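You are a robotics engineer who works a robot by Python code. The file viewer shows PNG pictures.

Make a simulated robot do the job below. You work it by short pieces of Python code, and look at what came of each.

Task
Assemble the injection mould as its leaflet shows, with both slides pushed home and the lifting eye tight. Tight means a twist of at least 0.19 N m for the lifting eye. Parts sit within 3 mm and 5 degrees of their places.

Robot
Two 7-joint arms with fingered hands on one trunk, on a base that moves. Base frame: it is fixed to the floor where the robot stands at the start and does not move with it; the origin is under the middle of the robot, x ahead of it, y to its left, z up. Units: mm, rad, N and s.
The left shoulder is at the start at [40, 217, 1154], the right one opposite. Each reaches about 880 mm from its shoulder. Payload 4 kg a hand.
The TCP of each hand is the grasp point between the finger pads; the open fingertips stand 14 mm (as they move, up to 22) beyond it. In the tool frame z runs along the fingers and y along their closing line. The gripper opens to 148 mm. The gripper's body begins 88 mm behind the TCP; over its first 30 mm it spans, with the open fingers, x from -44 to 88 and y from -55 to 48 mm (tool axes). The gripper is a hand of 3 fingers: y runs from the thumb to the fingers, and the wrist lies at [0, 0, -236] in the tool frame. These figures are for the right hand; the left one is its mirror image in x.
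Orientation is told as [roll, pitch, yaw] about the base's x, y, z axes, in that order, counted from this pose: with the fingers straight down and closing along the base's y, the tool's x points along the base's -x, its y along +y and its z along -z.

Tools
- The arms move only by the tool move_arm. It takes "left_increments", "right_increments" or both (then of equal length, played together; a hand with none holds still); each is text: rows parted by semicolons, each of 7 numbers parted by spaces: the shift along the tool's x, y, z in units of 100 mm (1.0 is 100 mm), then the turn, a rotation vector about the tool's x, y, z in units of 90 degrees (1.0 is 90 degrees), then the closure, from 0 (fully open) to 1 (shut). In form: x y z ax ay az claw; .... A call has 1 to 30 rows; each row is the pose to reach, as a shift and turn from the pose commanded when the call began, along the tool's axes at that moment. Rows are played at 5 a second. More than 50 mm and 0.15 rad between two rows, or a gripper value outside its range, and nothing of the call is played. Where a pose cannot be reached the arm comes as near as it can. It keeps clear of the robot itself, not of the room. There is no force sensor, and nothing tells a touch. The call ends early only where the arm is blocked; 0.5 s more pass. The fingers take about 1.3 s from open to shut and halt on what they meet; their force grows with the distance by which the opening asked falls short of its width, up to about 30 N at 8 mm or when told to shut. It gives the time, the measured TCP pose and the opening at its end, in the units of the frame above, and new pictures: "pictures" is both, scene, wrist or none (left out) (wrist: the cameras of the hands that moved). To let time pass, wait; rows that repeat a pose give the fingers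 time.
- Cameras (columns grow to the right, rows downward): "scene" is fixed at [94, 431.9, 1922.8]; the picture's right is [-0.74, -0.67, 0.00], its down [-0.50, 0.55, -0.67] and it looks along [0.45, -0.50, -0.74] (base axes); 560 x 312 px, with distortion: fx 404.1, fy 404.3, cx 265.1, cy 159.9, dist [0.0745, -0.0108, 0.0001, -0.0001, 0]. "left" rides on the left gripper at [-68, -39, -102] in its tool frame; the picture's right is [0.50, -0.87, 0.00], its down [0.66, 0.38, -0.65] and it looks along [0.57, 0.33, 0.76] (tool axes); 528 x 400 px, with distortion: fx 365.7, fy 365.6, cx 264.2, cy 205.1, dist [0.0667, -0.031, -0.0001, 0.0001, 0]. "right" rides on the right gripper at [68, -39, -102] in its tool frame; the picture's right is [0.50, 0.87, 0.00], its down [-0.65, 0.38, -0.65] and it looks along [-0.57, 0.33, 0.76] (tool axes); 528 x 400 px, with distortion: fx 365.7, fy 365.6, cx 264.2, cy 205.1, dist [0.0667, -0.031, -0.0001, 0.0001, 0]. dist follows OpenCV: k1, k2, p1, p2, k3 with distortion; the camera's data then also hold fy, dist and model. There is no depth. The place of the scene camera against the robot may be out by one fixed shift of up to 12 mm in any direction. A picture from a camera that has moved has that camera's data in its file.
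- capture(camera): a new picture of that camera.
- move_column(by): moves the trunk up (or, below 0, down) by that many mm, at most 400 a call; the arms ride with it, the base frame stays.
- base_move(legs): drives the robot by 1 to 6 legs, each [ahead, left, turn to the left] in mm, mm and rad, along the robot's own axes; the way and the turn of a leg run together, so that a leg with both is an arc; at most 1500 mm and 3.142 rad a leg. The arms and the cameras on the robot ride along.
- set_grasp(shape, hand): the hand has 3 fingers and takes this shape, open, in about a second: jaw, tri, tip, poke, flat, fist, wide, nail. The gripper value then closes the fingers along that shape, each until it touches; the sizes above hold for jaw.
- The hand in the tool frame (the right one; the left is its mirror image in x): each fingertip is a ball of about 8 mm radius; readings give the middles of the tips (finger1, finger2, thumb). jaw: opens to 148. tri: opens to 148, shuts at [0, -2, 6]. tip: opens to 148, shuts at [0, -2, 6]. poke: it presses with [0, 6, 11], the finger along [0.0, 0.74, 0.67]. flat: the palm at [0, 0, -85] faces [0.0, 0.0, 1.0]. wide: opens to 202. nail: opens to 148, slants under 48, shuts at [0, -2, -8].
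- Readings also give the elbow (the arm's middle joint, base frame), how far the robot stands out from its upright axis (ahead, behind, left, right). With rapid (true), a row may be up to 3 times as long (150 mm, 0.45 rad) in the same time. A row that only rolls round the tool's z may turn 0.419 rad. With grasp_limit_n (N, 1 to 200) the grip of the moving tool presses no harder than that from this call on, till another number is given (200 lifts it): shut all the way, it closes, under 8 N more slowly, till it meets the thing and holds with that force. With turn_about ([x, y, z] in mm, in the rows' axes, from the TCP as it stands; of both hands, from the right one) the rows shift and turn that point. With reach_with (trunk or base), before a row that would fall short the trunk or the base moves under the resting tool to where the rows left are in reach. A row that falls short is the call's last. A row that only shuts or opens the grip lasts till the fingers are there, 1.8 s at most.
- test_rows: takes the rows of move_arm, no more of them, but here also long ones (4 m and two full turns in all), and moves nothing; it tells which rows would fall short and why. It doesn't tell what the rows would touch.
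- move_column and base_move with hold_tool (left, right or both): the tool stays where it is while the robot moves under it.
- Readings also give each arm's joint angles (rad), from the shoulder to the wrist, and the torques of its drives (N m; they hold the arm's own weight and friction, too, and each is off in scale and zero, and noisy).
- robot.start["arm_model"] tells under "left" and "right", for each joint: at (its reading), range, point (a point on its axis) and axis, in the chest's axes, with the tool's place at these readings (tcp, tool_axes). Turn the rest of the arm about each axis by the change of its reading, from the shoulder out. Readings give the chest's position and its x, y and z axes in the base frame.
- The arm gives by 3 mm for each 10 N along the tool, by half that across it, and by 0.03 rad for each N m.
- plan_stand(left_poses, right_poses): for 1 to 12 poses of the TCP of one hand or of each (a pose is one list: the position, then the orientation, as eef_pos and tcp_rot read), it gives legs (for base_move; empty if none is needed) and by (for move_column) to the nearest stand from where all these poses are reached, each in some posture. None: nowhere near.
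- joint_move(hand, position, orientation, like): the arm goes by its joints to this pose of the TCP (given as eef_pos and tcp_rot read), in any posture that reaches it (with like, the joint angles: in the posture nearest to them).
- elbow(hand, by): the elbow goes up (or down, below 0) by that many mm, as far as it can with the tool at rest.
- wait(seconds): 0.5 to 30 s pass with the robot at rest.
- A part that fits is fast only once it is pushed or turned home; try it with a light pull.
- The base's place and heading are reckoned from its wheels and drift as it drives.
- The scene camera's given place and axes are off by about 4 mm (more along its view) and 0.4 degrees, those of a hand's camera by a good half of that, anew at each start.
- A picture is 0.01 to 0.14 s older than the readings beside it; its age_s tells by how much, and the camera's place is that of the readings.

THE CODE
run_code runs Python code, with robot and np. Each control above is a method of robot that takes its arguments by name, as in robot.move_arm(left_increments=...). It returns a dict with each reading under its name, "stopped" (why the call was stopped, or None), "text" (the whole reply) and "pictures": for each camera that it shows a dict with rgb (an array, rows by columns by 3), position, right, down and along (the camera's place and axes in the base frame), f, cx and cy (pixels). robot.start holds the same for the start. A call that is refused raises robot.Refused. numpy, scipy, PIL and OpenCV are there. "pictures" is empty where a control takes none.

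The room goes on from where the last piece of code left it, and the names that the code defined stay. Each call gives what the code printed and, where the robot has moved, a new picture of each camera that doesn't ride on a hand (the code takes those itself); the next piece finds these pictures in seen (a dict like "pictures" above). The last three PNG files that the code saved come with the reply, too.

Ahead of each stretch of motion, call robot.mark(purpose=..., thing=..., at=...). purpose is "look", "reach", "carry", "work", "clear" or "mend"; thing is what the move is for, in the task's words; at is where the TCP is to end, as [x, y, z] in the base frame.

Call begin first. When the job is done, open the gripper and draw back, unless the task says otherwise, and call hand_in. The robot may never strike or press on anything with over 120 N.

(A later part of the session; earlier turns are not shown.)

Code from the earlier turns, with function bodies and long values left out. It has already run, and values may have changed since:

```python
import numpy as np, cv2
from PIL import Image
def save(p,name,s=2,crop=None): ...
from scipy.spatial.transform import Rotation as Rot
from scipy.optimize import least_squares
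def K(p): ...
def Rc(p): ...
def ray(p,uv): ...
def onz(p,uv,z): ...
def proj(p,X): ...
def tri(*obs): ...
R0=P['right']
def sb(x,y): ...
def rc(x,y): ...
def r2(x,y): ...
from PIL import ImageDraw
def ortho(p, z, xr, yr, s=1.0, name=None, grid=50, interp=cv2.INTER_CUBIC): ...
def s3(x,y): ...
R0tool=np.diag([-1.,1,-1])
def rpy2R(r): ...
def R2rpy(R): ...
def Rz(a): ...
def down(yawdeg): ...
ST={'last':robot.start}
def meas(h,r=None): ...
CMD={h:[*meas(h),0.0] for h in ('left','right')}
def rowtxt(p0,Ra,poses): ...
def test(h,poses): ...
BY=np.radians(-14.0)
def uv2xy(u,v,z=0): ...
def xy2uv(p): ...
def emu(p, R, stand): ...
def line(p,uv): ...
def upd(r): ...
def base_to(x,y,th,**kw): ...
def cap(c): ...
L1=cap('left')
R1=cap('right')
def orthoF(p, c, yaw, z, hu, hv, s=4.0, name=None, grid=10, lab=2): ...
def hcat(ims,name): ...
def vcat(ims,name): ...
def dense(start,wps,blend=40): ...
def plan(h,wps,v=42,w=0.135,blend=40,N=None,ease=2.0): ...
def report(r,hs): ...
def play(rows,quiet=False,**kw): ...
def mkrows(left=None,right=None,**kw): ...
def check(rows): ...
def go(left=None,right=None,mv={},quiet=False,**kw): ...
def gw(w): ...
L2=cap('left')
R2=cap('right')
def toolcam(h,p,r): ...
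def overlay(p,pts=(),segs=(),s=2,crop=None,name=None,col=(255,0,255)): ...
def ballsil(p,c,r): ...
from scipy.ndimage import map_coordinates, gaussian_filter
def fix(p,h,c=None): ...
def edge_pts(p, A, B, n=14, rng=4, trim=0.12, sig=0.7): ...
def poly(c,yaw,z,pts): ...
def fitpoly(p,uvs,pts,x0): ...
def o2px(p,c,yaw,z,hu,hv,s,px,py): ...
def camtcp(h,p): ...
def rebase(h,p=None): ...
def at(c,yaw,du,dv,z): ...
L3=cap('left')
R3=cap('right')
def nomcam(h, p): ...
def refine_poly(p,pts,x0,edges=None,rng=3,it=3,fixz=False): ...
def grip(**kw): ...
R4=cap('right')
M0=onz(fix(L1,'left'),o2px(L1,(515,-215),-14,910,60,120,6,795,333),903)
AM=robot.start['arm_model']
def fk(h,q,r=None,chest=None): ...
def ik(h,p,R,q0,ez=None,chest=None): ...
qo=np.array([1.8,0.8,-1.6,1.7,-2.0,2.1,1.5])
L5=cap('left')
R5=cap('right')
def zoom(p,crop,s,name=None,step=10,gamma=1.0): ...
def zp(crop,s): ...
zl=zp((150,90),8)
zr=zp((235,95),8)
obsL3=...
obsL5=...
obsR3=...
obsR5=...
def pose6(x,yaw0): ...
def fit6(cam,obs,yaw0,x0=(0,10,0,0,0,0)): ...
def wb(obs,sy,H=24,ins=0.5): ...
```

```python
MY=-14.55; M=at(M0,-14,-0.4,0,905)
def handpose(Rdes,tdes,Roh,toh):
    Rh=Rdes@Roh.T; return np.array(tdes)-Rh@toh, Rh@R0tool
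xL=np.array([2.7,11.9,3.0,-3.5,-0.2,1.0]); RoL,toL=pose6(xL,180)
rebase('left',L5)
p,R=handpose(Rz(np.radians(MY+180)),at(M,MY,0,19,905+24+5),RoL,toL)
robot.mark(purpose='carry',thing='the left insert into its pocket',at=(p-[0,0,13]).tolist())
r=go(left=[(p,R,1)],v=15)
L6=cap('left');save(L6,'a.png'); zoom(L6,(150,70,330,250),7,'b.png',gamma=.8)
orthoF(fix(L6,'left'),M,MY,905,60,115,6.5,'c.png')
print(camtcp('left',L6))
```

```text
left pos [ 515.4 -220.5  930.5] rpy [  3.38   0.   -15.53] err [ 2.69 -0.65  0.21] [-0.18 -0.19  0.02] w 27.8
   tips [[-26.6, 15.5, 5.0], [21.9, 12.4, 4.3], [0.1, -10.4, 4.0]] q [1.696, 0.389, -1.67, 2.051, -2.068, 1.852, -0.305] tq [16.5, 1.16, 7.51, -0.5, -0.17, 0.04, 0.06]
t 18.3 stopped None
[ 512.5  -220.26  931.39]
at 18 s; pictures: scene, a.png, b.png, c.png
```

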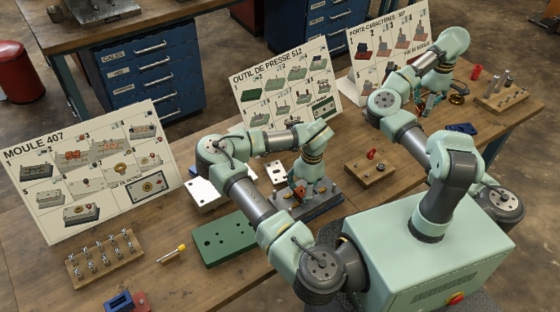

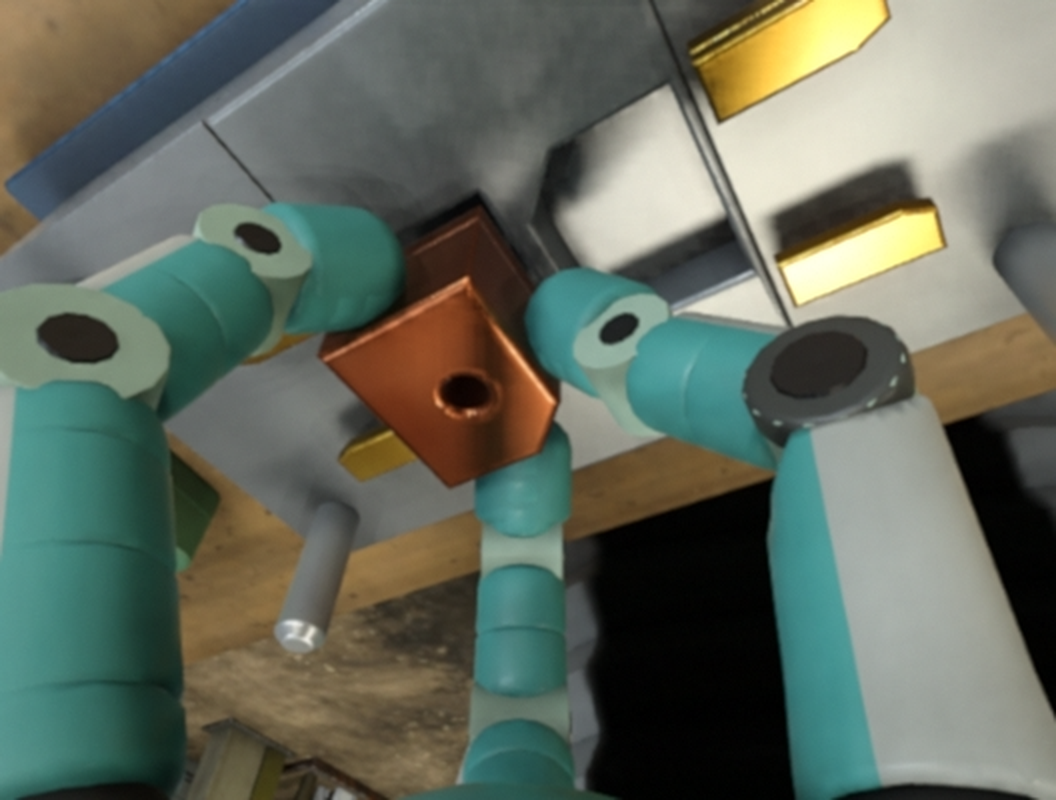

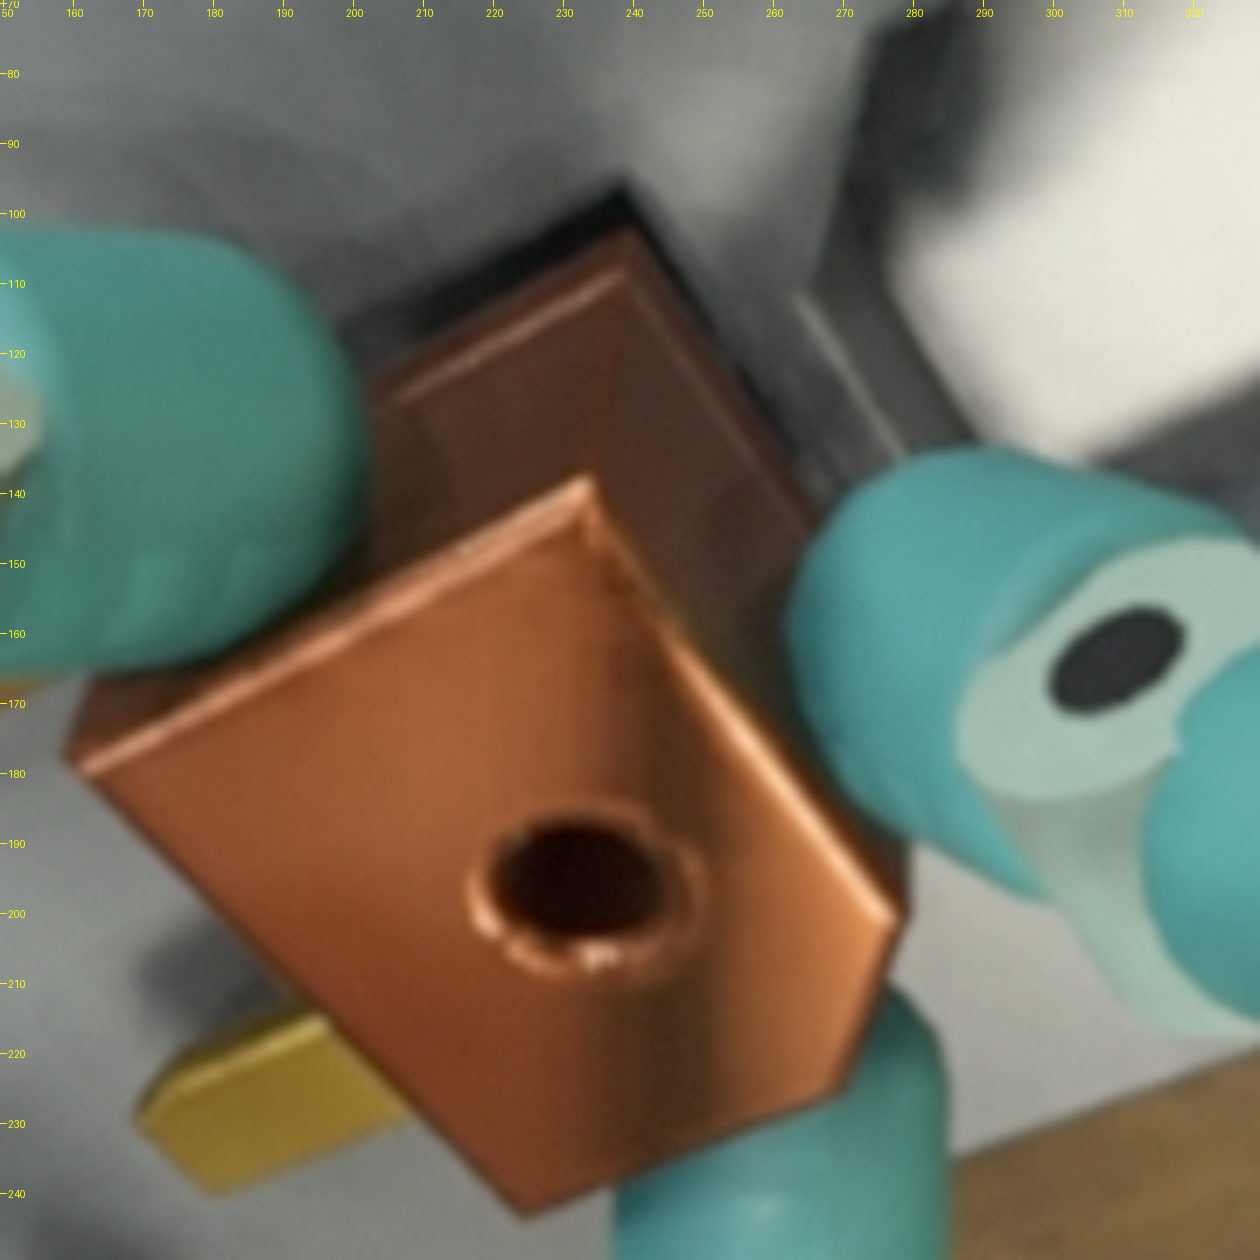

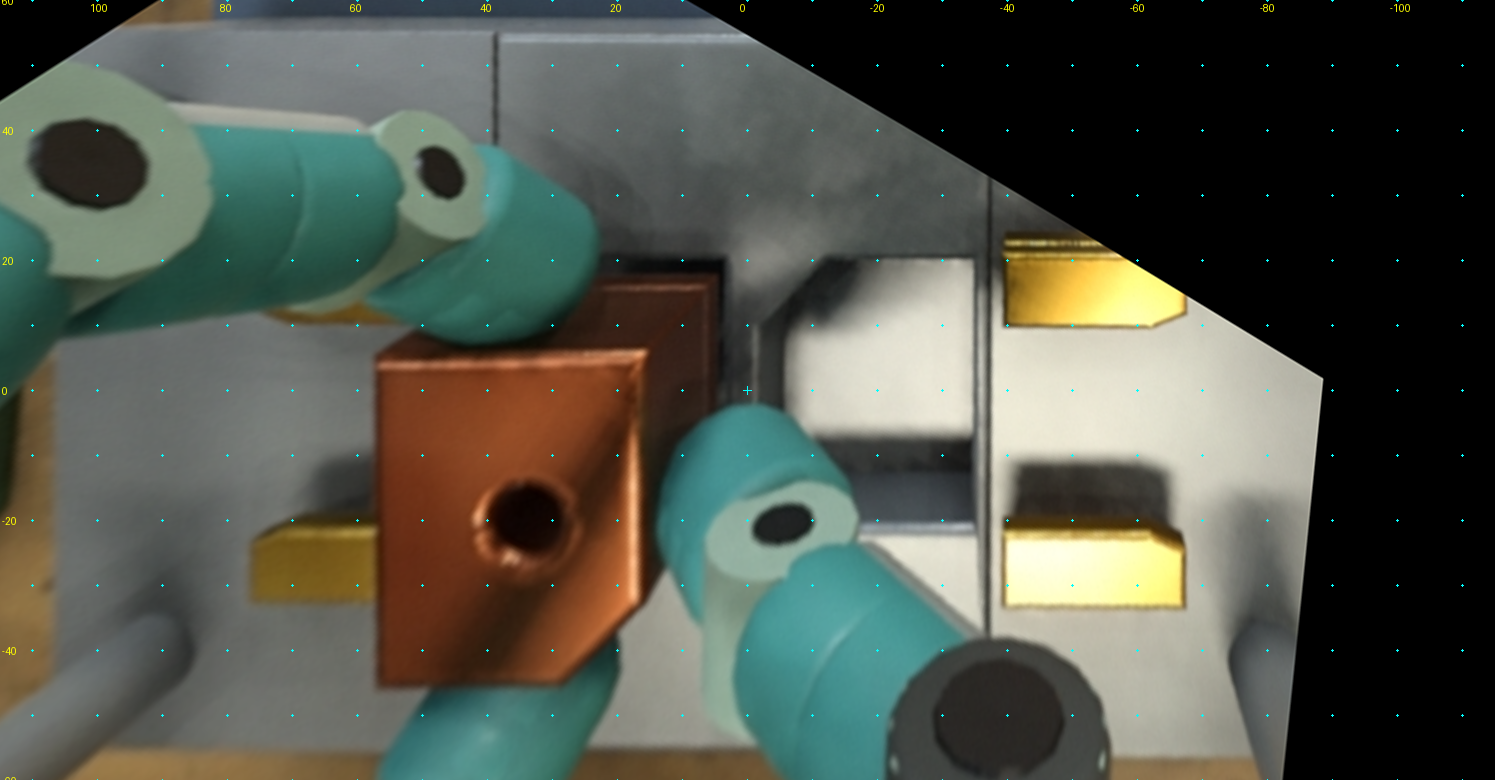

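```python
def prof(p,c,yaw,z,axis,lo,hi,a,b,step=.05):
    # grey profile along u (axis 0) or v (axis 1), averaged over the other coordinate a..b
    s=np.arange(lo,hi,step); o=np.linspace(a,b,15); S,O=np.meshgrid(s,o)
    U,V=(S,O) if axis==0 else (O,S)
    uv=proj(p,np.c_[U.ravel(),V.ravel(),np.zeros(U.size)]@Rz(np.radians(yaw)).T+np.array([c[0],c[1],z]))
    g=np.asarray(p['rgb']).astype(float).mean(2)
    return s,map_coordinates(g,[uv[:,1],uv[:,0]],order=3).reshape(U.shape).mean(0)
def valley(*a): s,g=prof(*a); return s[np.argmin(g)]
def edge(*a): s,g=prof(*a); return s[np.argmax(np.abs(np.gradient(g)))]
for nm,p in (('L1',L1),('L5',L5),('L6',L6)):
    q=fix(p,'left')
    l=valley(q,M,MY,905,1,35,41,42,52); rr=valley(q,M,MY,905,1,-41,-36.3,-33,-26)
    l2=valley(q,M,MY,905,1,35,41,-50,-42) if nm=='L1' else np.nan
    b=edge(q,M,MY,905,0,52,59,42,60); f=edge(q,M,MY,905,0,-59,-52,-66,-42)
    print(nm,'seams',l,l2,rr,l-rr,'edges',b,f,b-f,'cam',q['position'][2]-905, Rz(np.radians(-MY))@(q['position']-M))
```

```text
L1 seams 37.549999999999855 37.84999999999984 -37.550000000000196 75.10000000000005 edges 56.09999999999977 -54.90000000000023 111.0 cam 351.12641254930895 [  99.07 -111.15  351.13]
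L5 seams 37.94999999999983 nan -37.4500000000002 75.40000000000003 edges 55.599999999999795 -55.15000000000022 110.75000000000001 cam 173.92244247808367 [ 67.62 -35.19 173.92]
L6 seams 38.74999999999979 nan -36.95000000000023 75.70000000000002 edges 57.349999999999696 -56.50000000000014 113.84999999999984 cam 128.54488195154408 [ 65.6  -42.72 128.54]
at 18 s; pictures: none, as the robot has not moved
```

```python
def dm(du,dv,dz=0): return Rz(np.radians(MY))@np.array([du,dv,dz],float)
p,R,g=CMD['left']
r=play({'left':[(p+dm(.2,1.1,-1),R,1),(p+dm(.2,1.1,-3.5),R,1),(p+dm(.2,1.1,-6),R,1),(p+dm(.2,1.1,-8.5),R,1),(p+dm(.2,1.1,-11),R,1)]})
L7=cap('left');zoom(L7,(150,70,330,250),7,'b.png',gamma=.8)
orthoF(fix(L7,'left'),M,MY,906,60,115,6.5,'c.png')
print(camtcp('left',L7))
```

```text
left pos [ 514.1 -218.9  922.3] rpy [  3.38   0.   -15.53] err [ 0.92 -0.06  3.01] [-0.18 -0.19  0.02] w 28.6
   tips [[-28.5, 16.4, 5.1], [21.9, 12.4, 4.3], [0.1, -10.4, 4.0]] q [1.679, 0.391, -1.682, 2.056, -2.086, 1.84, -0.295] tq [14.28, -0.01, 6.19, 0.08, 0.4, 0.34, 0.11]
t 19.9 stopped None
[ 513.4  -218.96  921.29]
at 20 s; pictures: scene, b.png, c.png
```

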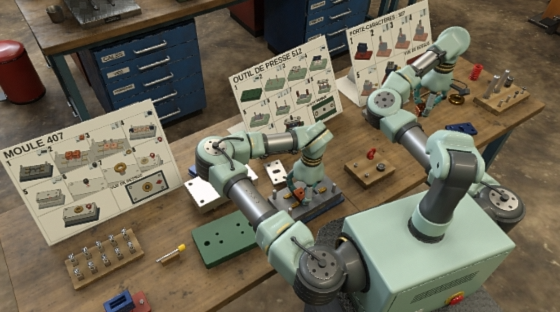

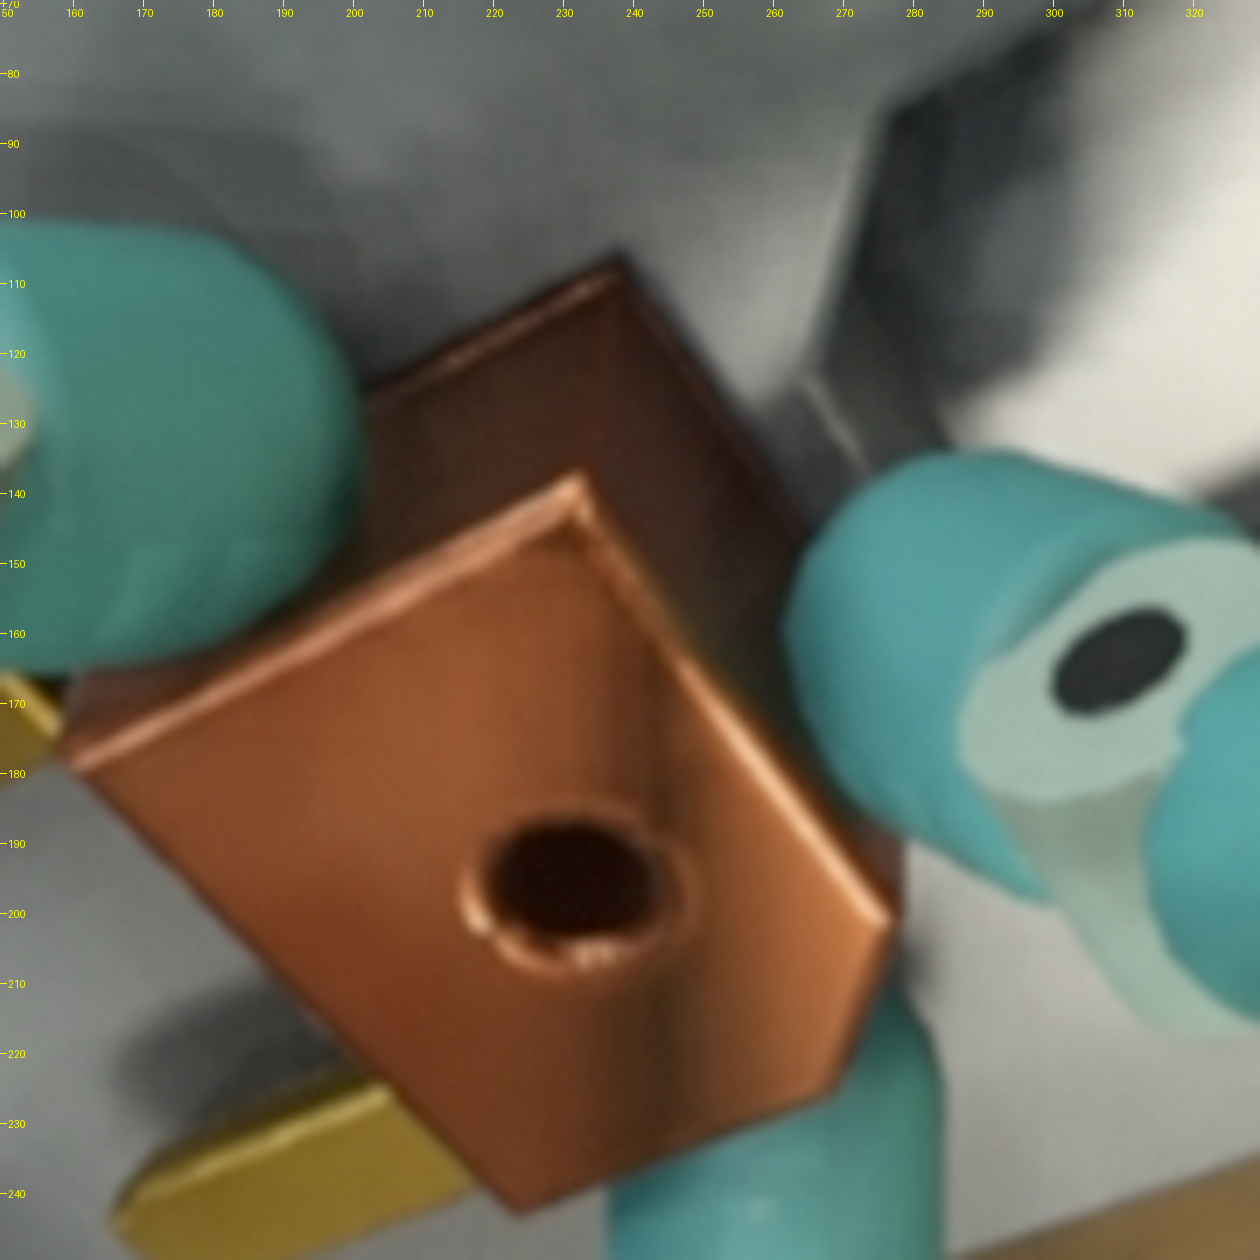

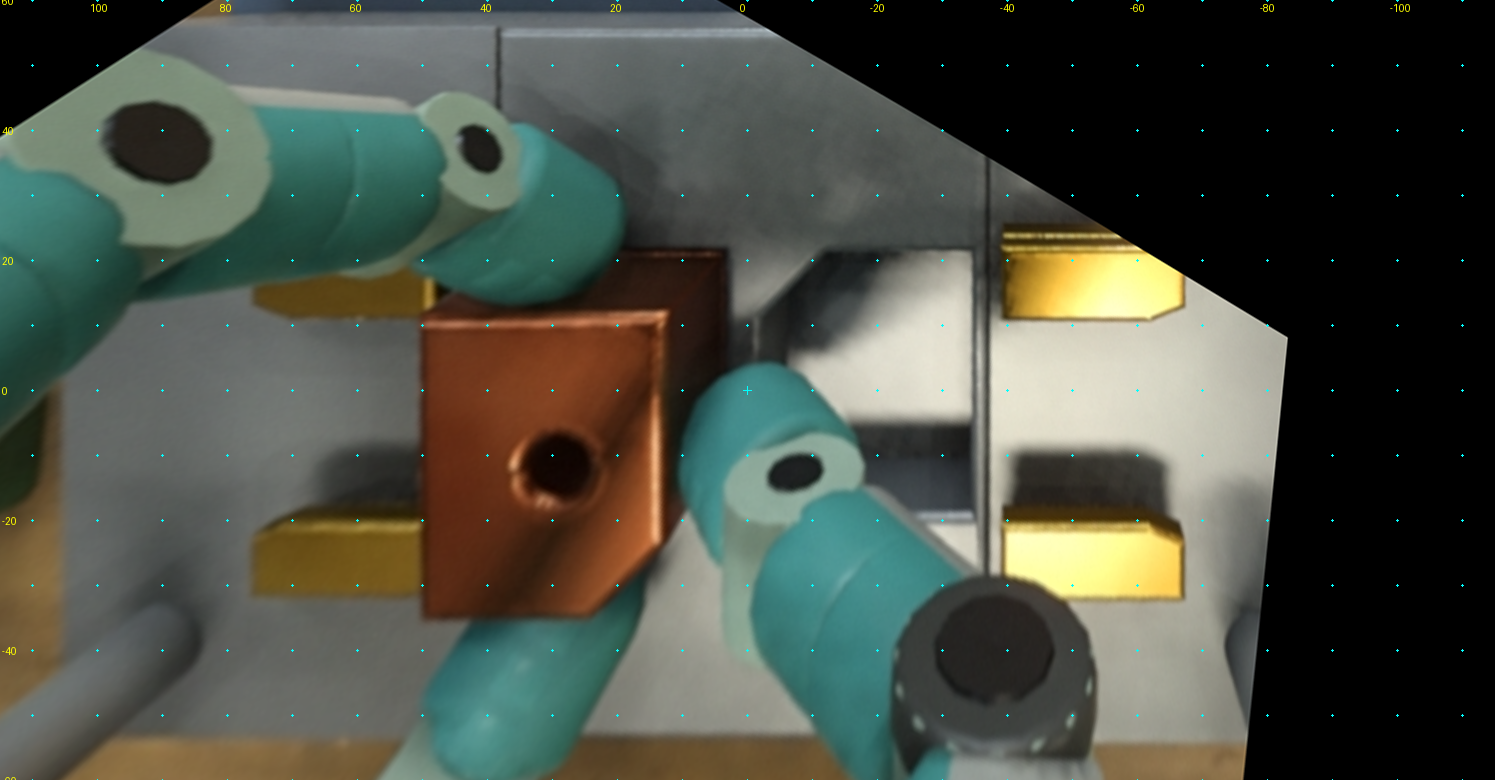

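```python
p,R,g=CMD['left']
r=play({'left':[(p+dm(0,-.3,-1.5),R,1),(p+dm(0,-.5,-3),R,1)]})
L8=cap('left');print(camtcp('left',L8))
robot.mark(purpose='clear',thing='the left insert',at=CMD['left'][0].tolist())
r=grip(left=gw(60))
L9=cap('left');hcat([zoom(L8,(150,70,330,250),4,gamma=.8),zoom(L9,(150,70,330,250),4,gamma=.8)],'b.png')
orthoF(fix(L9,'left'),M,MY,916,60,115,6.5,'c.png')
```

```text
left pos [ 513.7 -219.1  922.1] rpy [  3.55  -0.23 -15.41] err [0.64 0.22 5.81] [-0.07 -0.46  0.13] w 27.7
   tips [[-28.5, 16.4, 5.1], [20.7, 11.8, 5.6], [0.1, -10.4, 4.0]] q [1.679, 0.389, -1.684, 2.056, -2.087, 1.84, -0.293] tq [12.67, -1.5, 5.04, 0.24, 0.67, 0.0, 0.08]
t 21.0 stopped None
[ 513.84 -218.69  920.56]
left pos [ 512.9 -216.7  921.3] rpy [  3.72   0.17 -15.36] err [-0.16  2.62  5.01] [ 0.2  -0.12  0.19] w 71.8
   tips [[-45.8, 26.7, 5.4], [39.4, 23.3, 4.6], [0.1, -37.4, 6.6]] q [1.679, 0.387, -1.684, 2.054, -2.082, 1.843, -0.295] tq [13.05, -0.45, 4.76, -0.85, -0.64, -0.54, 0.16]
t 22.6 stopped None
at 23 s; pictures: scene, b.png, c.png
```

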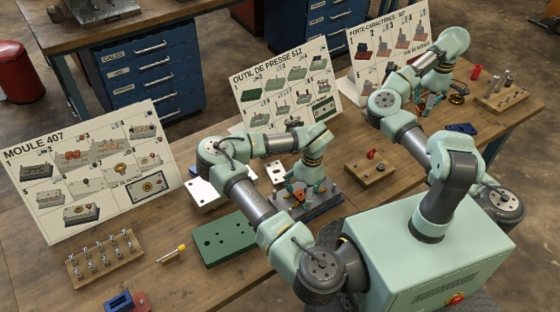

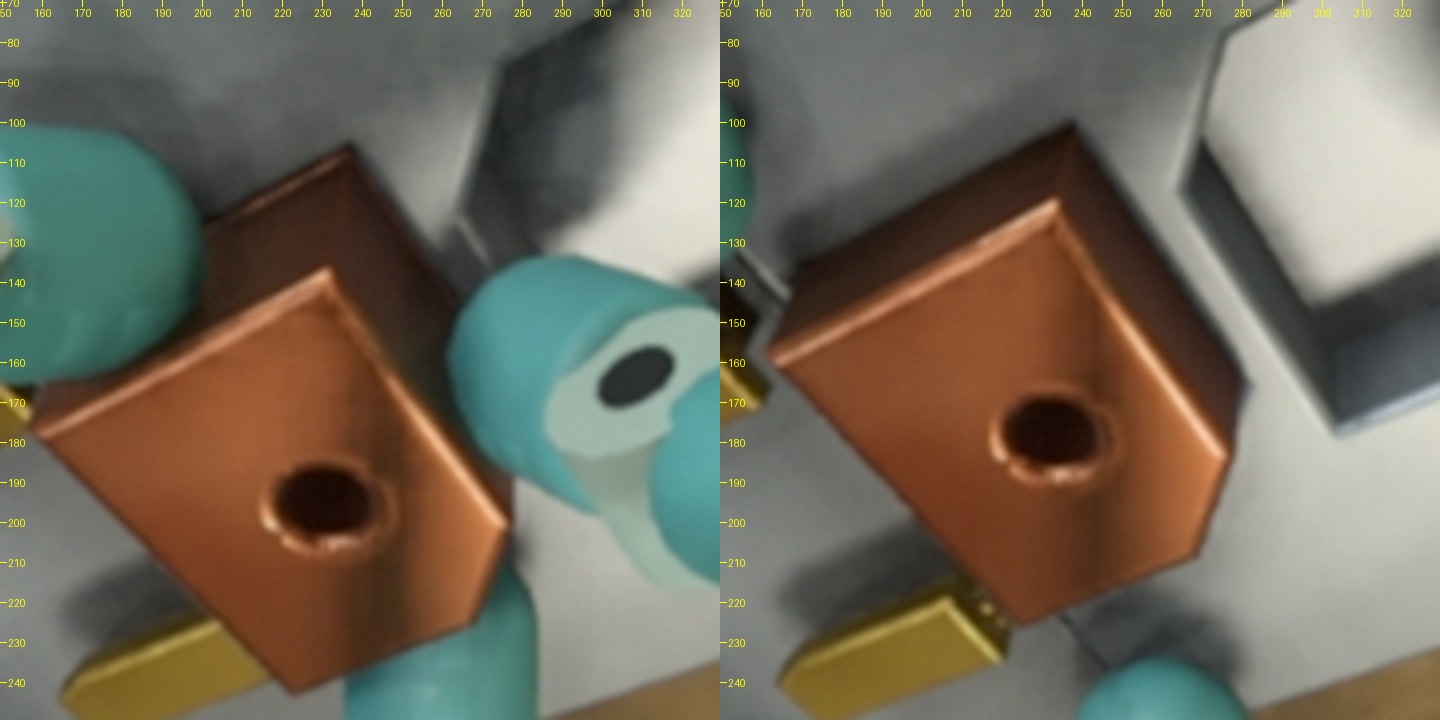

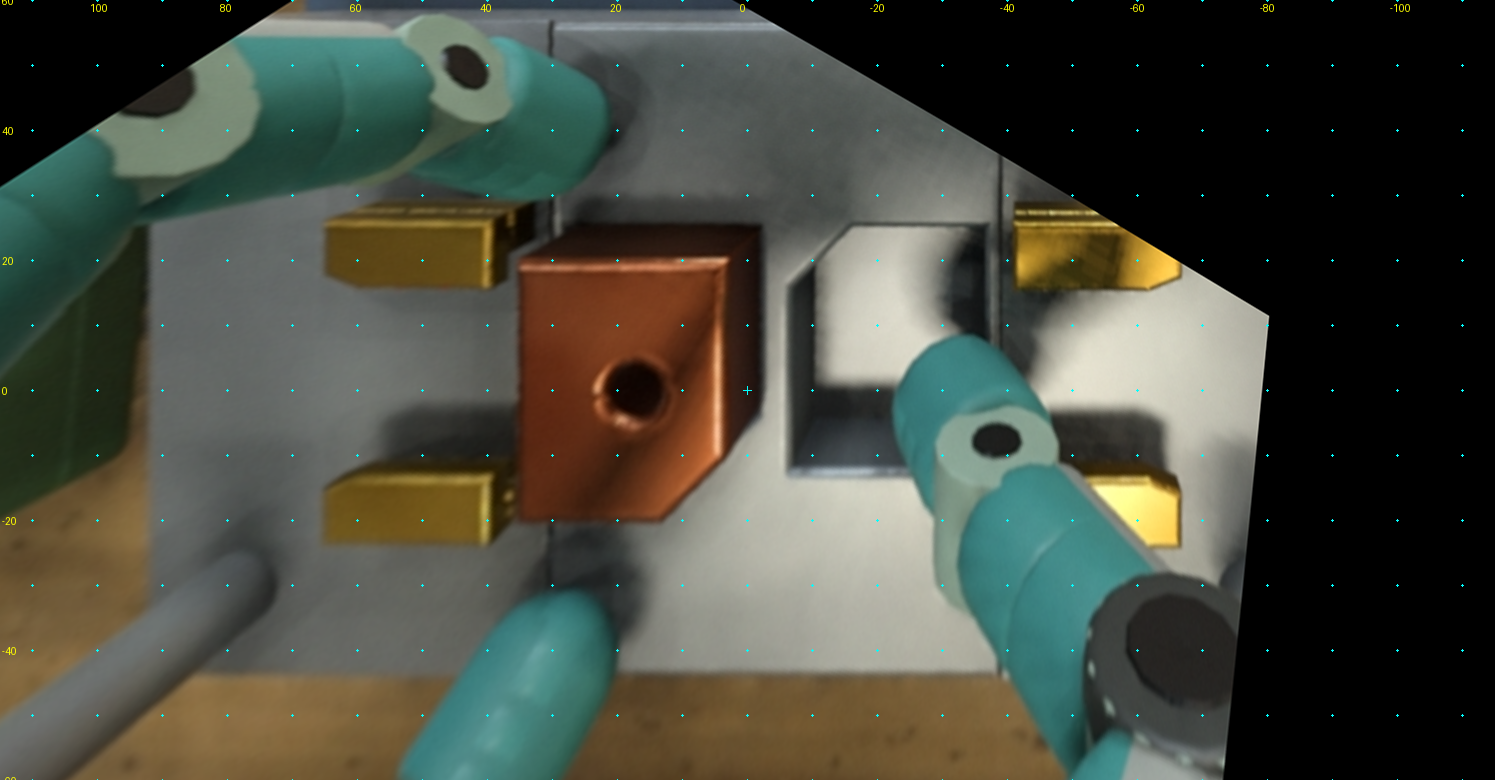

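```python
hcat([zoom(R2,(80,40,170,115),7,gamma=.6),zoom(R4,(0,130,130,260),5,gamma=.6)],'a.png')
hcat([zoom(R0,(35,28,95,90),11,gamma=.6),zoom(R1,(205,203,255,250),13,gamma=.6)],'b.png')
hcat([zoom(R3,(25,180,135,265),7,gamma=.6),zoom(L9,(120,120,240,260),6,gamma=.8)],'c.png')
```

```text
at 23 s; pictures: a.png, b.png, c.png
```

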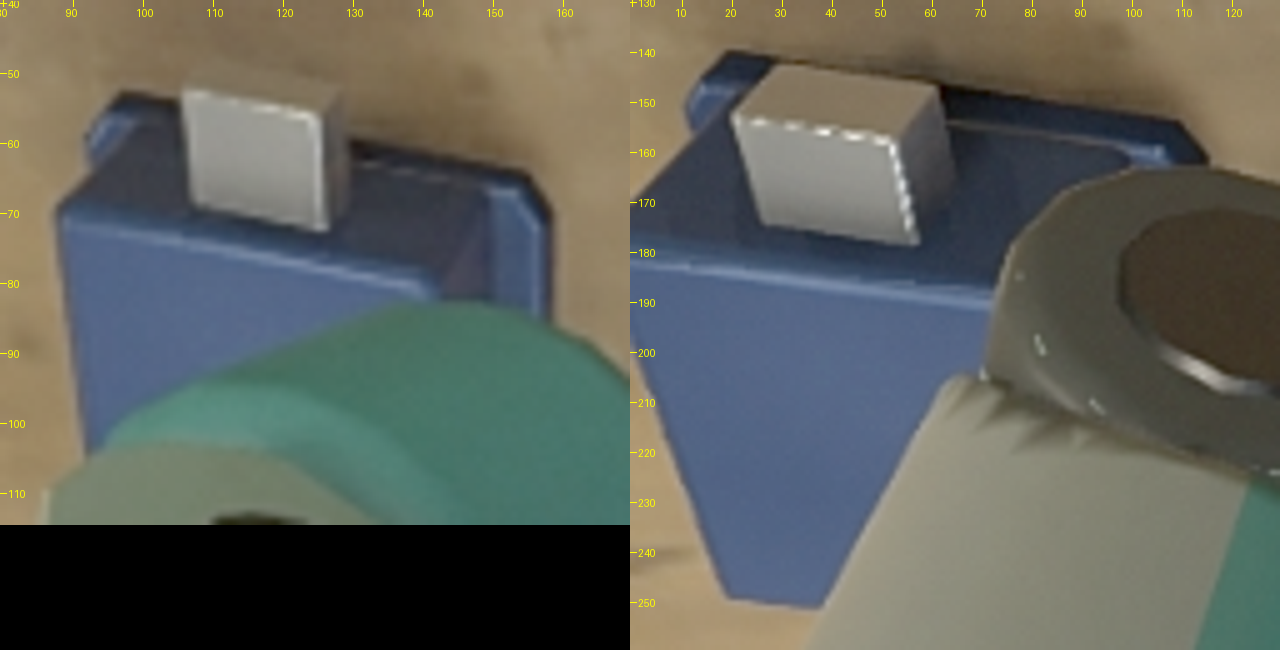

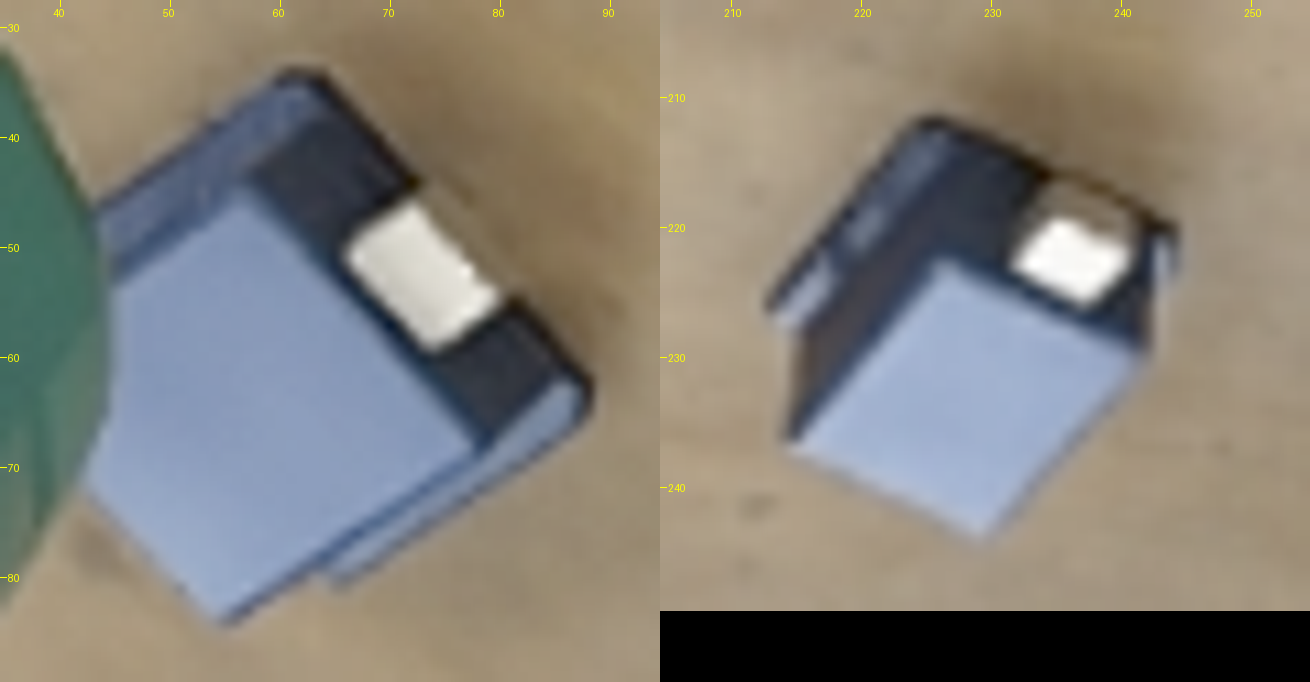

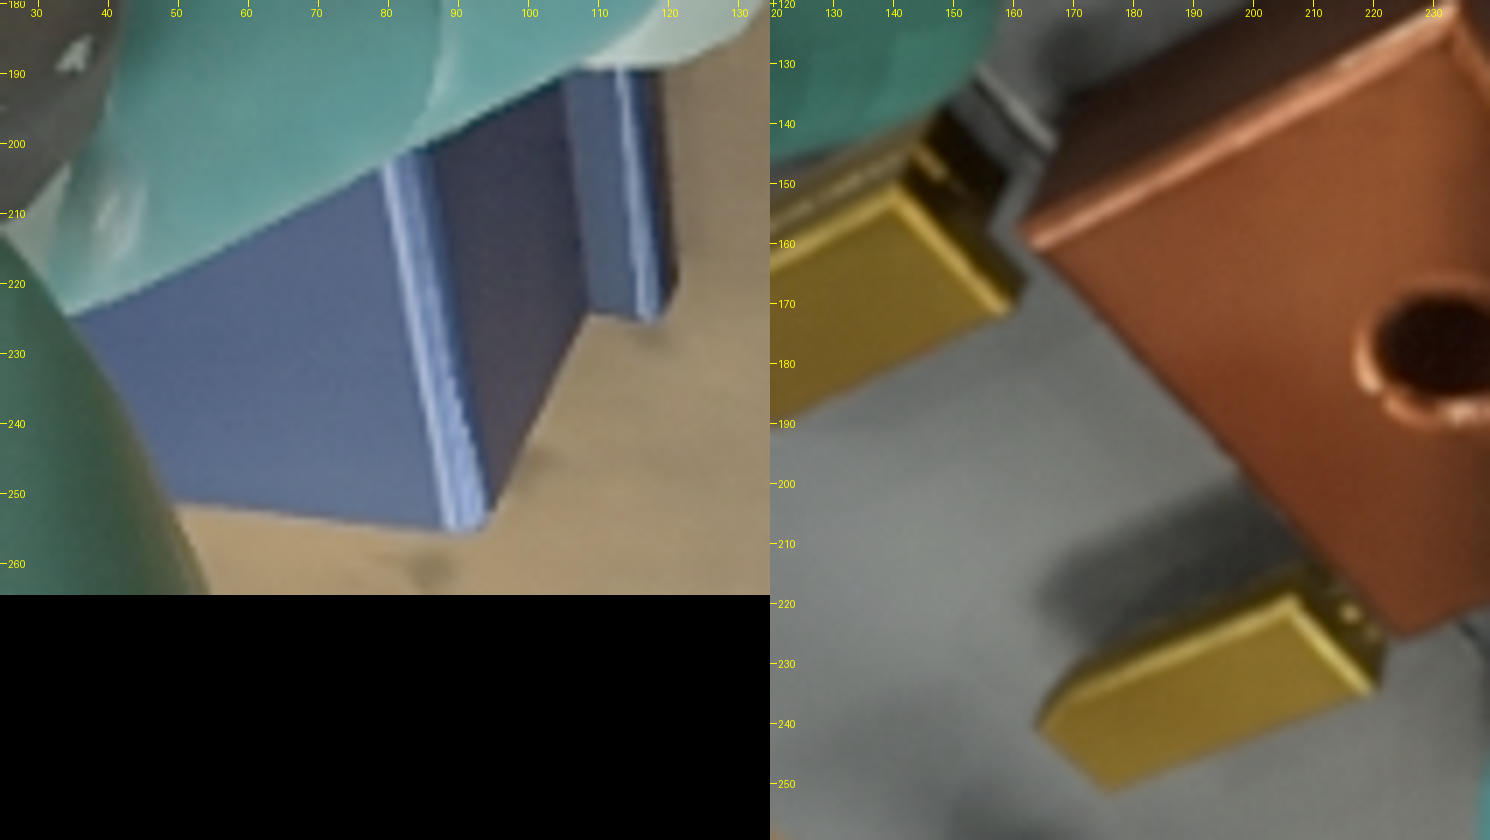

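```python
a1=zp((80,40),7); a2=lambda x,y:zp((0,130),5)(x-630,y); b1=zp((35,28),11); b2=lambda x,y:zp((205,203),13)(x-660,y); c1=zp((25,180),7)
# slide frame: x to the nose, y left, z up from the bench. params: x,y,z0,yaw,L,W,H,FW,FH,NL,NW,NZ1,NZ0
def slide_pts(P_):
    L,W,H,FW,FH,NL,NW,N1,N0=P_
    d={}
    for sy,n in ((1,'l'),(-1,'r')):
        d['F'+n]=(L/2,sy*W/2,H); d['B'+n]=(-L/2,sy*W/2,H); d['fB'+n]=(-L/2,sy*FW/2,FH); d['fB0'+n]=(-L/2,sy*FW/2,0); d['rootB'+n]=(-L/2,sy*W/2,FH)
        d['N'+n]=(L/2+NL,sy*NW/2,N1); d['Nr'+n]=(L/2,sy*NW/2,N1); d['N0'+n]=(L/2+NL,sy*NW/2,N0); d['rootF'+n]=(L/2,sy*W/2,FH); d['f0'+n]=(L/2,sy*(FW/2-2),0)
    return d
# picture right in R2 = robot-left side; nose points to the robot, so that is the slide's right (-y)
obs=[(R2,'Fl',a1(56,208)),(R2,'Fr',a1(432,275)),(R2,'Nl',a1(182,90)),(R2,'Nr',a1(322,110)),(R2,'Nrl',a1(192,205)),(R2,'Nrr',a1(328,231)),(R2,'N0r',a1(345,86)),(R2,'rootFr',a1(492,186)),(R2,'f0l',a1(122,91)),(R2,'f0r',a1(528,172)),
(R4,'Nl',a2(732,115)),(R4,'Nr',a2(897,139)),(R4,'Nrl',a2(763,225)),(R4,'Nrr',a2(919,245)),(R4,'N0r',a2(938,85)),(R4,'N0l',a2(778,65)),(R4,'Bl',a2(724,598)),(R4,'f0l',a2(725,50)),(R4,'f0r',a2(1180,121)),
(R3,'Br',c1(478,535)),(R3,'rootBr',c1(590,313)),(R3,'fBr',c1(662,322)),(R3,'fB0r',c1(680,283)),
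(R1,'Fl',b2(938,252)),(R1,'Fr',b2(1152,352)),(R1,'Br',b2(987,543)),(R1,'Bl',b2(782,443)),(R1,'Nl',b2(1055,213)),(R1,'Nr',b2(1135,248)),(R1,'fB0l',b2(763,300))]
def f(x):
    d=slide_pts(x[4:]); o=[]
    for p,k,uv in obs: o+=list(proj(fix(p,'right'),Rz(np.radians(x[3]))@np.array(d[k])+x[:3])[0]-uv)
    return np.array(o)
s=least_squares(f,[335,-730,859,150,34,26,22,34,4,8,10,18,12],loss='soft_l1');print(s.x,np.abs(s.fun).max(),np.median(np.abs(s.fun)))
SR=s.x.copy()
# gibs
for nm,p in (('L9',L9),('L1',L1),('L5',L5)):
    for z in (913,915,917):
        q=fix(p,'left'); print(nm,z,'front right gib outer edge u',edge(q,M,MY,z,0,-30,-22,-60,-45),'v ends',edge(q,M,MY,z,1,-72,-62,-24,-20),edge(q,M,MY,z,1,-45,-37.9,-24,-20))
```

```text
[ 344.95 -733.48  861.    148.53   35.36   27.08   22.24   35.87    3.75    9.1     9.86   18.84   12.77] 1.8105885862614741 0.49178683077241203
L9 913 front right gib outer edge u -23.299999999999905 v ends -67.45000000000026 -39.05000000000034
L9 915 front right gib outer edge u -22.799999999999898 v ends -66.30000000000032 -39.85000000000029
L9 917 front right gib outer edge u -29.149999999999988 v ends -66.6000000000003 -44.45000000000003
L1 913 front right gib outer edge u -24.549999999999923 v ends -65.30000000000038 -40.25000000000027
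L1 915 front right gib outer edge u -23.849999999999913 v ends -65.55000000000037 -40.700000000000244
L1 917 front right gib outer edge u -23.099999999999902 v ends -65.75000000000036 -41.10000000000022
L5 913 front right gib outer edge u -25.399999999999935 v ends -65.60000000000036 -40.500000000000256
L5 915 front right gib outer edge u -24.29999999999992 v ends -65.20000000000039 -40.45000000000026
L5 917 front right gib outer edge u -23.199999999999903 v ends -64.8500000000004 -37.900000000000404
at 23 s; pictures: none, as the robot has not moved
```

```python
def fingerpt(h,p,uv,ang,off):
    # ang: direction of the finger in the hand frame (deg); off: offset of the seen side from the finger's plane
    q=nomcam(h,p);o,d=ray(q,uv);e=np.array([np.cos(np.radians(ang)),np.sin(np.radians(ang)),0]);n=np.cross([0,0,1],e)
    n=n*np.sign(n@o); X=o+d*(off-n@o)/(n@d); return np.array([X@e,X[2]])
for nm,p,f1,f2,t1,t2 in (('r41',R2,(885,205),(1105,330),(242,244),(0,335)),('grip',R4,(811,229),(1035,335),(463,342),(248,378))):
    print(nm,'finger',fingerpt('right',p,r2(*f1),150,10.5),fingerpt('right',p,r2(*f2),150,12),'thumb',fingerpt('right',p,r2(*t1),270,10.5),fingerpt('right',p,r2(*t2),270,12))
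print('left r41 finger',fingerpt('left',L2,r2(205,218),30,10.5),fingerpt('left',L2,r2(25,332),30,12),'thumb',fingerpt('left',L2,r2(787,253),270,10.5),fingerpt('left',L2,r2(1010,335),270,12))
for nm,p in (('L1',L1),('L5',L5),('L9',L9)): pass
print('pillars',[Rz(np.radians(-MY))@(tri((fix(L1,'left'),a),(fix(L5,'left'),b))[0]-M) for a,b in ((r2(692,150),r2(988,237)),(r2(426,360),r2(326,509)))])
```

```text
r41 finger [53.74 14.05] [59.91 47.1 ] thumb [48.1  18.35] [59.73 47.66]
grip finger [45.47 11.93] [55.8  44.84] thumb [18.59 17.68] [41.16 41.55]
left r41 finger [53.81 12.9 ] [60.06 45.98] thumb [47.89 16.81] [61.13 47.22]
pillars [array([-39.03, -79.98,  38.71]), array([-35.9 ,  85.35,  41.94])]
at 23 s; pictures: none, as the robot has not moved
```

```python
p=CMD['left'][0]
robot.mark(purpose='reach',thing='the left slide',at=[866,-79,975])
r=go(left=[(p+[0,0,95],down(-15),gw(56)),(np.array([800,-105,1015.]),down(-24),gw(50)),(np.array([866,-79,975.]),down(-27),gw(50))],blend=50)
L10=cap('left');save(L10,'a.png')
```

```text
left pos [867.4 -80.6 976. ] rpy [ -0.06  -0.06 -26.93] err [ 1.4 -1.6  1. ] [-0.08 -0.03  0.07] w 50.3
   tips [[-28.8, 16.7, 5.8], [29.5, 15.0, 5.8], [-0.4, -32.9, 5.9]] q [1.787, 0.527, -1.916, 0.773, -1.864, 1.861, -1.951] tq [19.86, -0.93, 5.11, -1.55, -0.22, -0.1, 0.2]
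t 27.4 stopped None
at 27 s; pictures: scene, a.png
```

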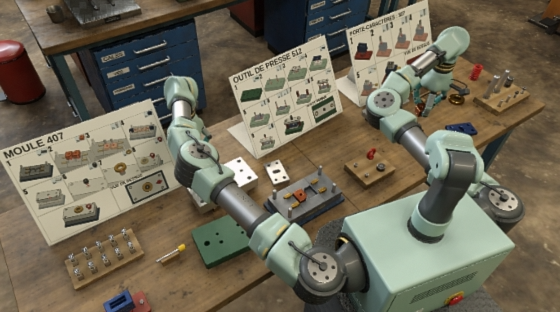

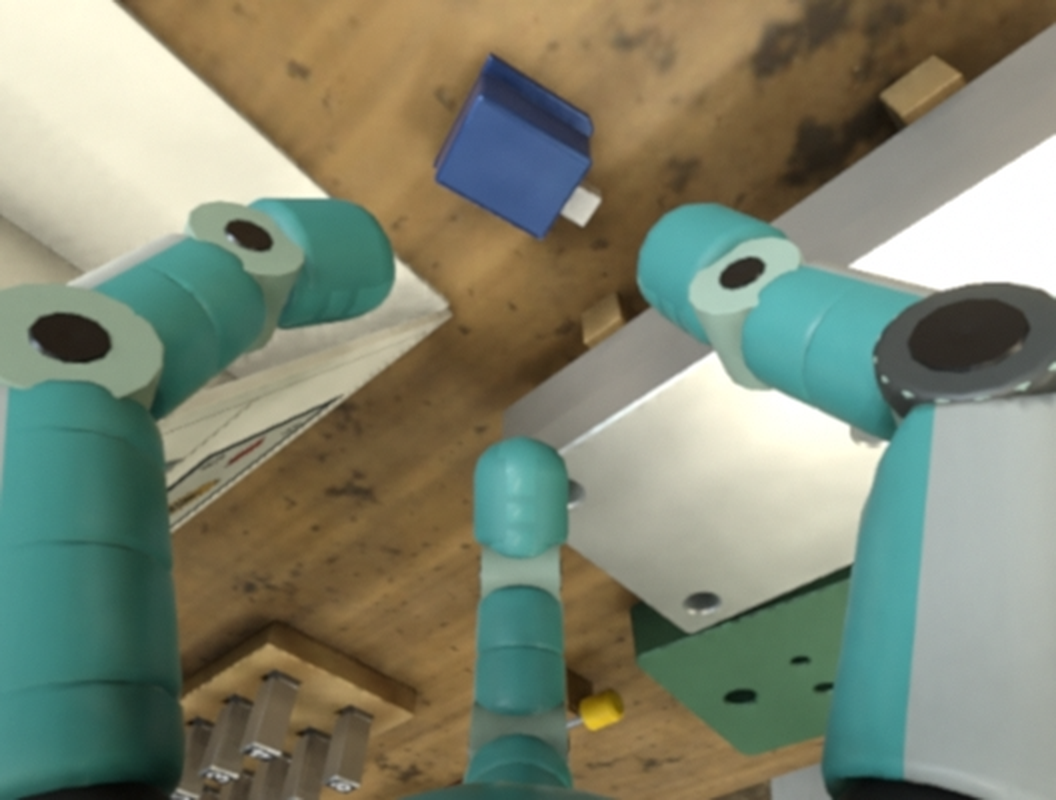

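```python
tR=at(M,MY,-5,-70,1035)
qb,e,el=ik('right',tR,down(-14),qo,1260);print(qb,e,el)
robot.mark(purpose='carry',thing='the right insert to its pocket',at=tR.tolist())
try:
    r=upd(robot.joint_move(hand='right',position=tR.tolist(),orientation=[0,0,float(np.radians(-14))],like=qb.tolist()))
    CMD['right']=[tR,down(-14),1.0]; report(r,['right']); print(r['right_elbow'])
except robot.Refused as ex: print('refused',ex)
R6=cap('right');save(R6,'a.png')
```

```text
[ 1.87  0.29 -1.56  1.87 -1.89  1.92  2.3 ] 7.835504675313132e-06 [ 342.12 -530.16 1260.  ]
refused it found no way there; nothing moved
at 27 s; pictures: scene, a.png
```

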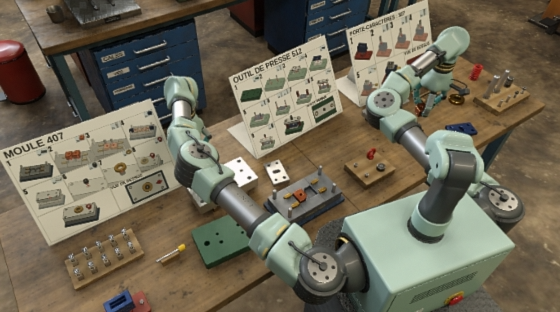

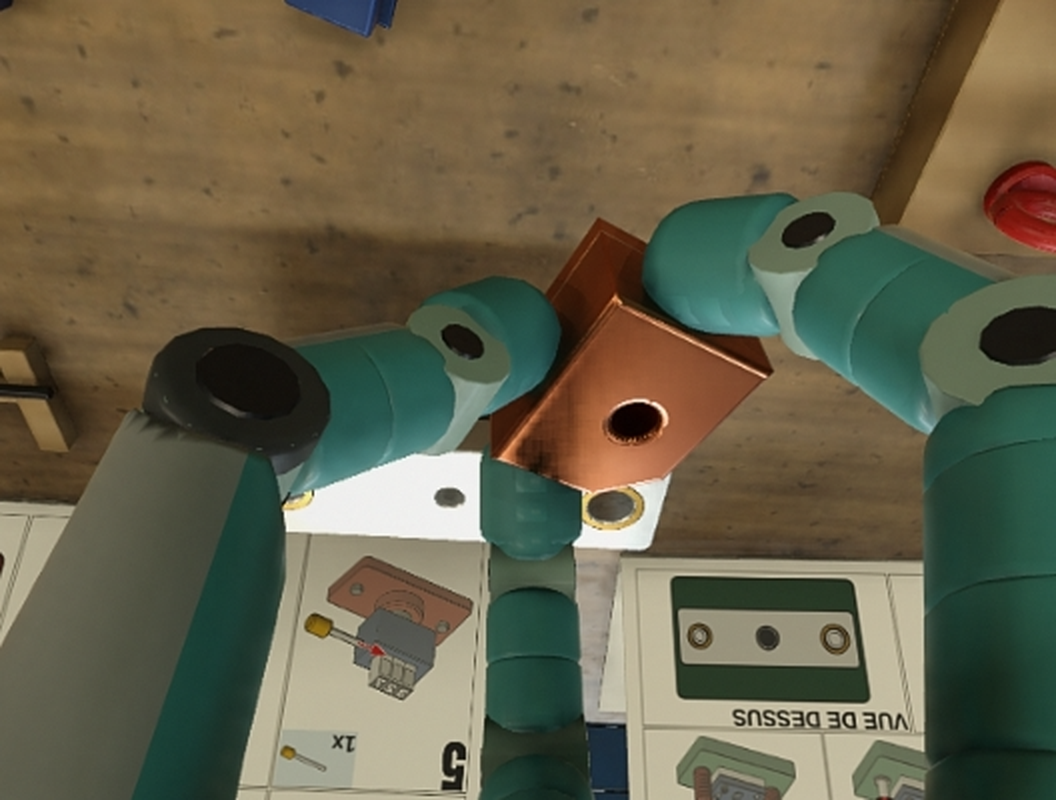

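```python
qa=np.array(ST['last']['right_joint angles']); rg=np.array(AM['right']['range'])
def segdist(p,a,b):
    d=b-a;t=np.clip((p-a)@d/(d@d+1e-9),0,1);return np.linalg.norm(p-a-t*d)
def evalseg(q1,q2,n=13):
    F=[fk('right',q1+(q2-q1)*t) for t in np.linspace(0,1,n)]
    T=np.array([f[0] for f in F]);dev=max(segdist(p,T[0],T[-1]) for p in T)
    tilt=max(np.degrees(np.arccos(-f[1][2,2])) for f in F)
    return dev,T,tilt,F
def cost(qm):
    d1,T1,t1,F1=evalseg(qa,qm,7); d2,T2,t2,F2=evalseg(qm,qb,7)
    T=np.r_[T1,T2]; U=T@Rz(BY)
    c=np.linalg.norm(np.diff(T,axis=0),axis=1).sum()+3*max(t1,t2)
    c+=10*max(0,d1-120)+10*max(0,d2-120)+10*max(0,1020-T[:,2].min())+10*max(0,U[:,0].max()-720)+10*max(0,440-U[:,0].min())
    c+=10*max(0,1000-min(f[2][3][2] for f in F1+F2))
    return c
from scipy.optimize import minimize
best=[]
for s0 in ([1.2,0.3,0,1.2,-0.9,2.4,0.9],[1.4,0.3,-0.3,0.8,-0.9,2.4,0.9],[1.1,0.3,0,1.6,-0.9,2.0,0.9]):
    s=minimize(cost,s0,method='Nelder-Mead',options=dict(maxfev=900),bounds=list(zip(rg[:,0]+.15,rg[:,1]-.15))); best.append((s.fun,s.x)); print(s.fun,s.x)
qm=min(best,key=lambda b:b[0])[1]
for a,b in ((qa,qm),(qm,qb)):
    d,T,t,F=evalseg(a,b,6); print('dev',d,'tilt',t)
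    for p,R,pts in F: print('  tcp',xy2uv(p).round(),'z',R[:,2],'elbow',xy2uv(pts[3]).round(),'wrist',xy2uv(pts[5]).round())
```

```text
code34:8: RuntimeWarning: invalid value encountered in arccos
  tilt=max(np.degrees(np.arccos(-f[1][2,2])) for f in F)
nan [ 1.2  0.3  0.   1.2 -0.9  2.4  0.9]
nan [ 1.4  0.3 -0.3  0.8 -0.9  2.4  0.9]
nan [ 1.1  0.3  0.   1.6 -0.9  2.   0.9]
dev 177.51043029344297 tilt nan
  tcp [ 535. -565. 1054.] z [-0. -0. -1.] elbow [ 508. -305. 1189.] wrist [ 535. -564. 1290.]
  tcp [ 442. -617. 1104.] z [-0.44 -0.09 -0.9 ] elbow [ 505. -341. 1164.] wrist [ 537. -573. 1316.]
  tcp [ 372. -627. 1186.] z [-0.8  -0.05 -0.6 ] elbow [ 497. -374. 1137.] wrist [ 551. -570. 1329.]
  tcp [ 348. -590. 1276.] z [-0.97  0.12 -0.2 ] elbow [ 485. -405. 1110.] wrist [ 577. -561. 1323.]
  tcp [ 379. -517. 1337.] z [-0.91  0.37  0.18] elbow [ 468. -434. 1083.] wrist [ 608. -550. 1295.]
  tcp [ 454. -431. 1338.] z [-0.64  0.65  0.41] elbow [ 447. -460. 1056.] wrist [ 638. -543. 1242.]
dev 161.66310960322113 tilt 113.97700307388186
  tcp [ 454. -431. 1338.] z [-0.64  0.65  0.41] elbow [ 447. -460. 1056.] wrist [ 638. -543. 1242.]
  tcp [ 467. -283. 1341.] z [-0.54  0.84  0.11] elbow [ 461. -454. 1100.] wrist [ 638. -444. 1316.]
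  tcp [ 475. -172. 1283.] z [-0.43  0.86 -0.29] elbow [ 469. -447. 1142.] wrist [ 622. -343. 1352.]
  tcp [ 490. -116. 1193.] z [-0.3   0.68 -0.67] elbow [ 472. -441. 1183.] wrist [ 597. -256. 1351.]
  tcp [ 516. -119. 1103.] z [-0.15  0.37 -0.92] elbow [ 468. -436. 1222.] wrist [ 571. -194. 1319.]
  tcp [ 548. -167. 1035.] z [ 0. -0. -1.] elbow [ 460. -432. 1260.] wrist [ 548. -167. 1271.]
at 27 s; pictures: none, as the robot has not moved
```

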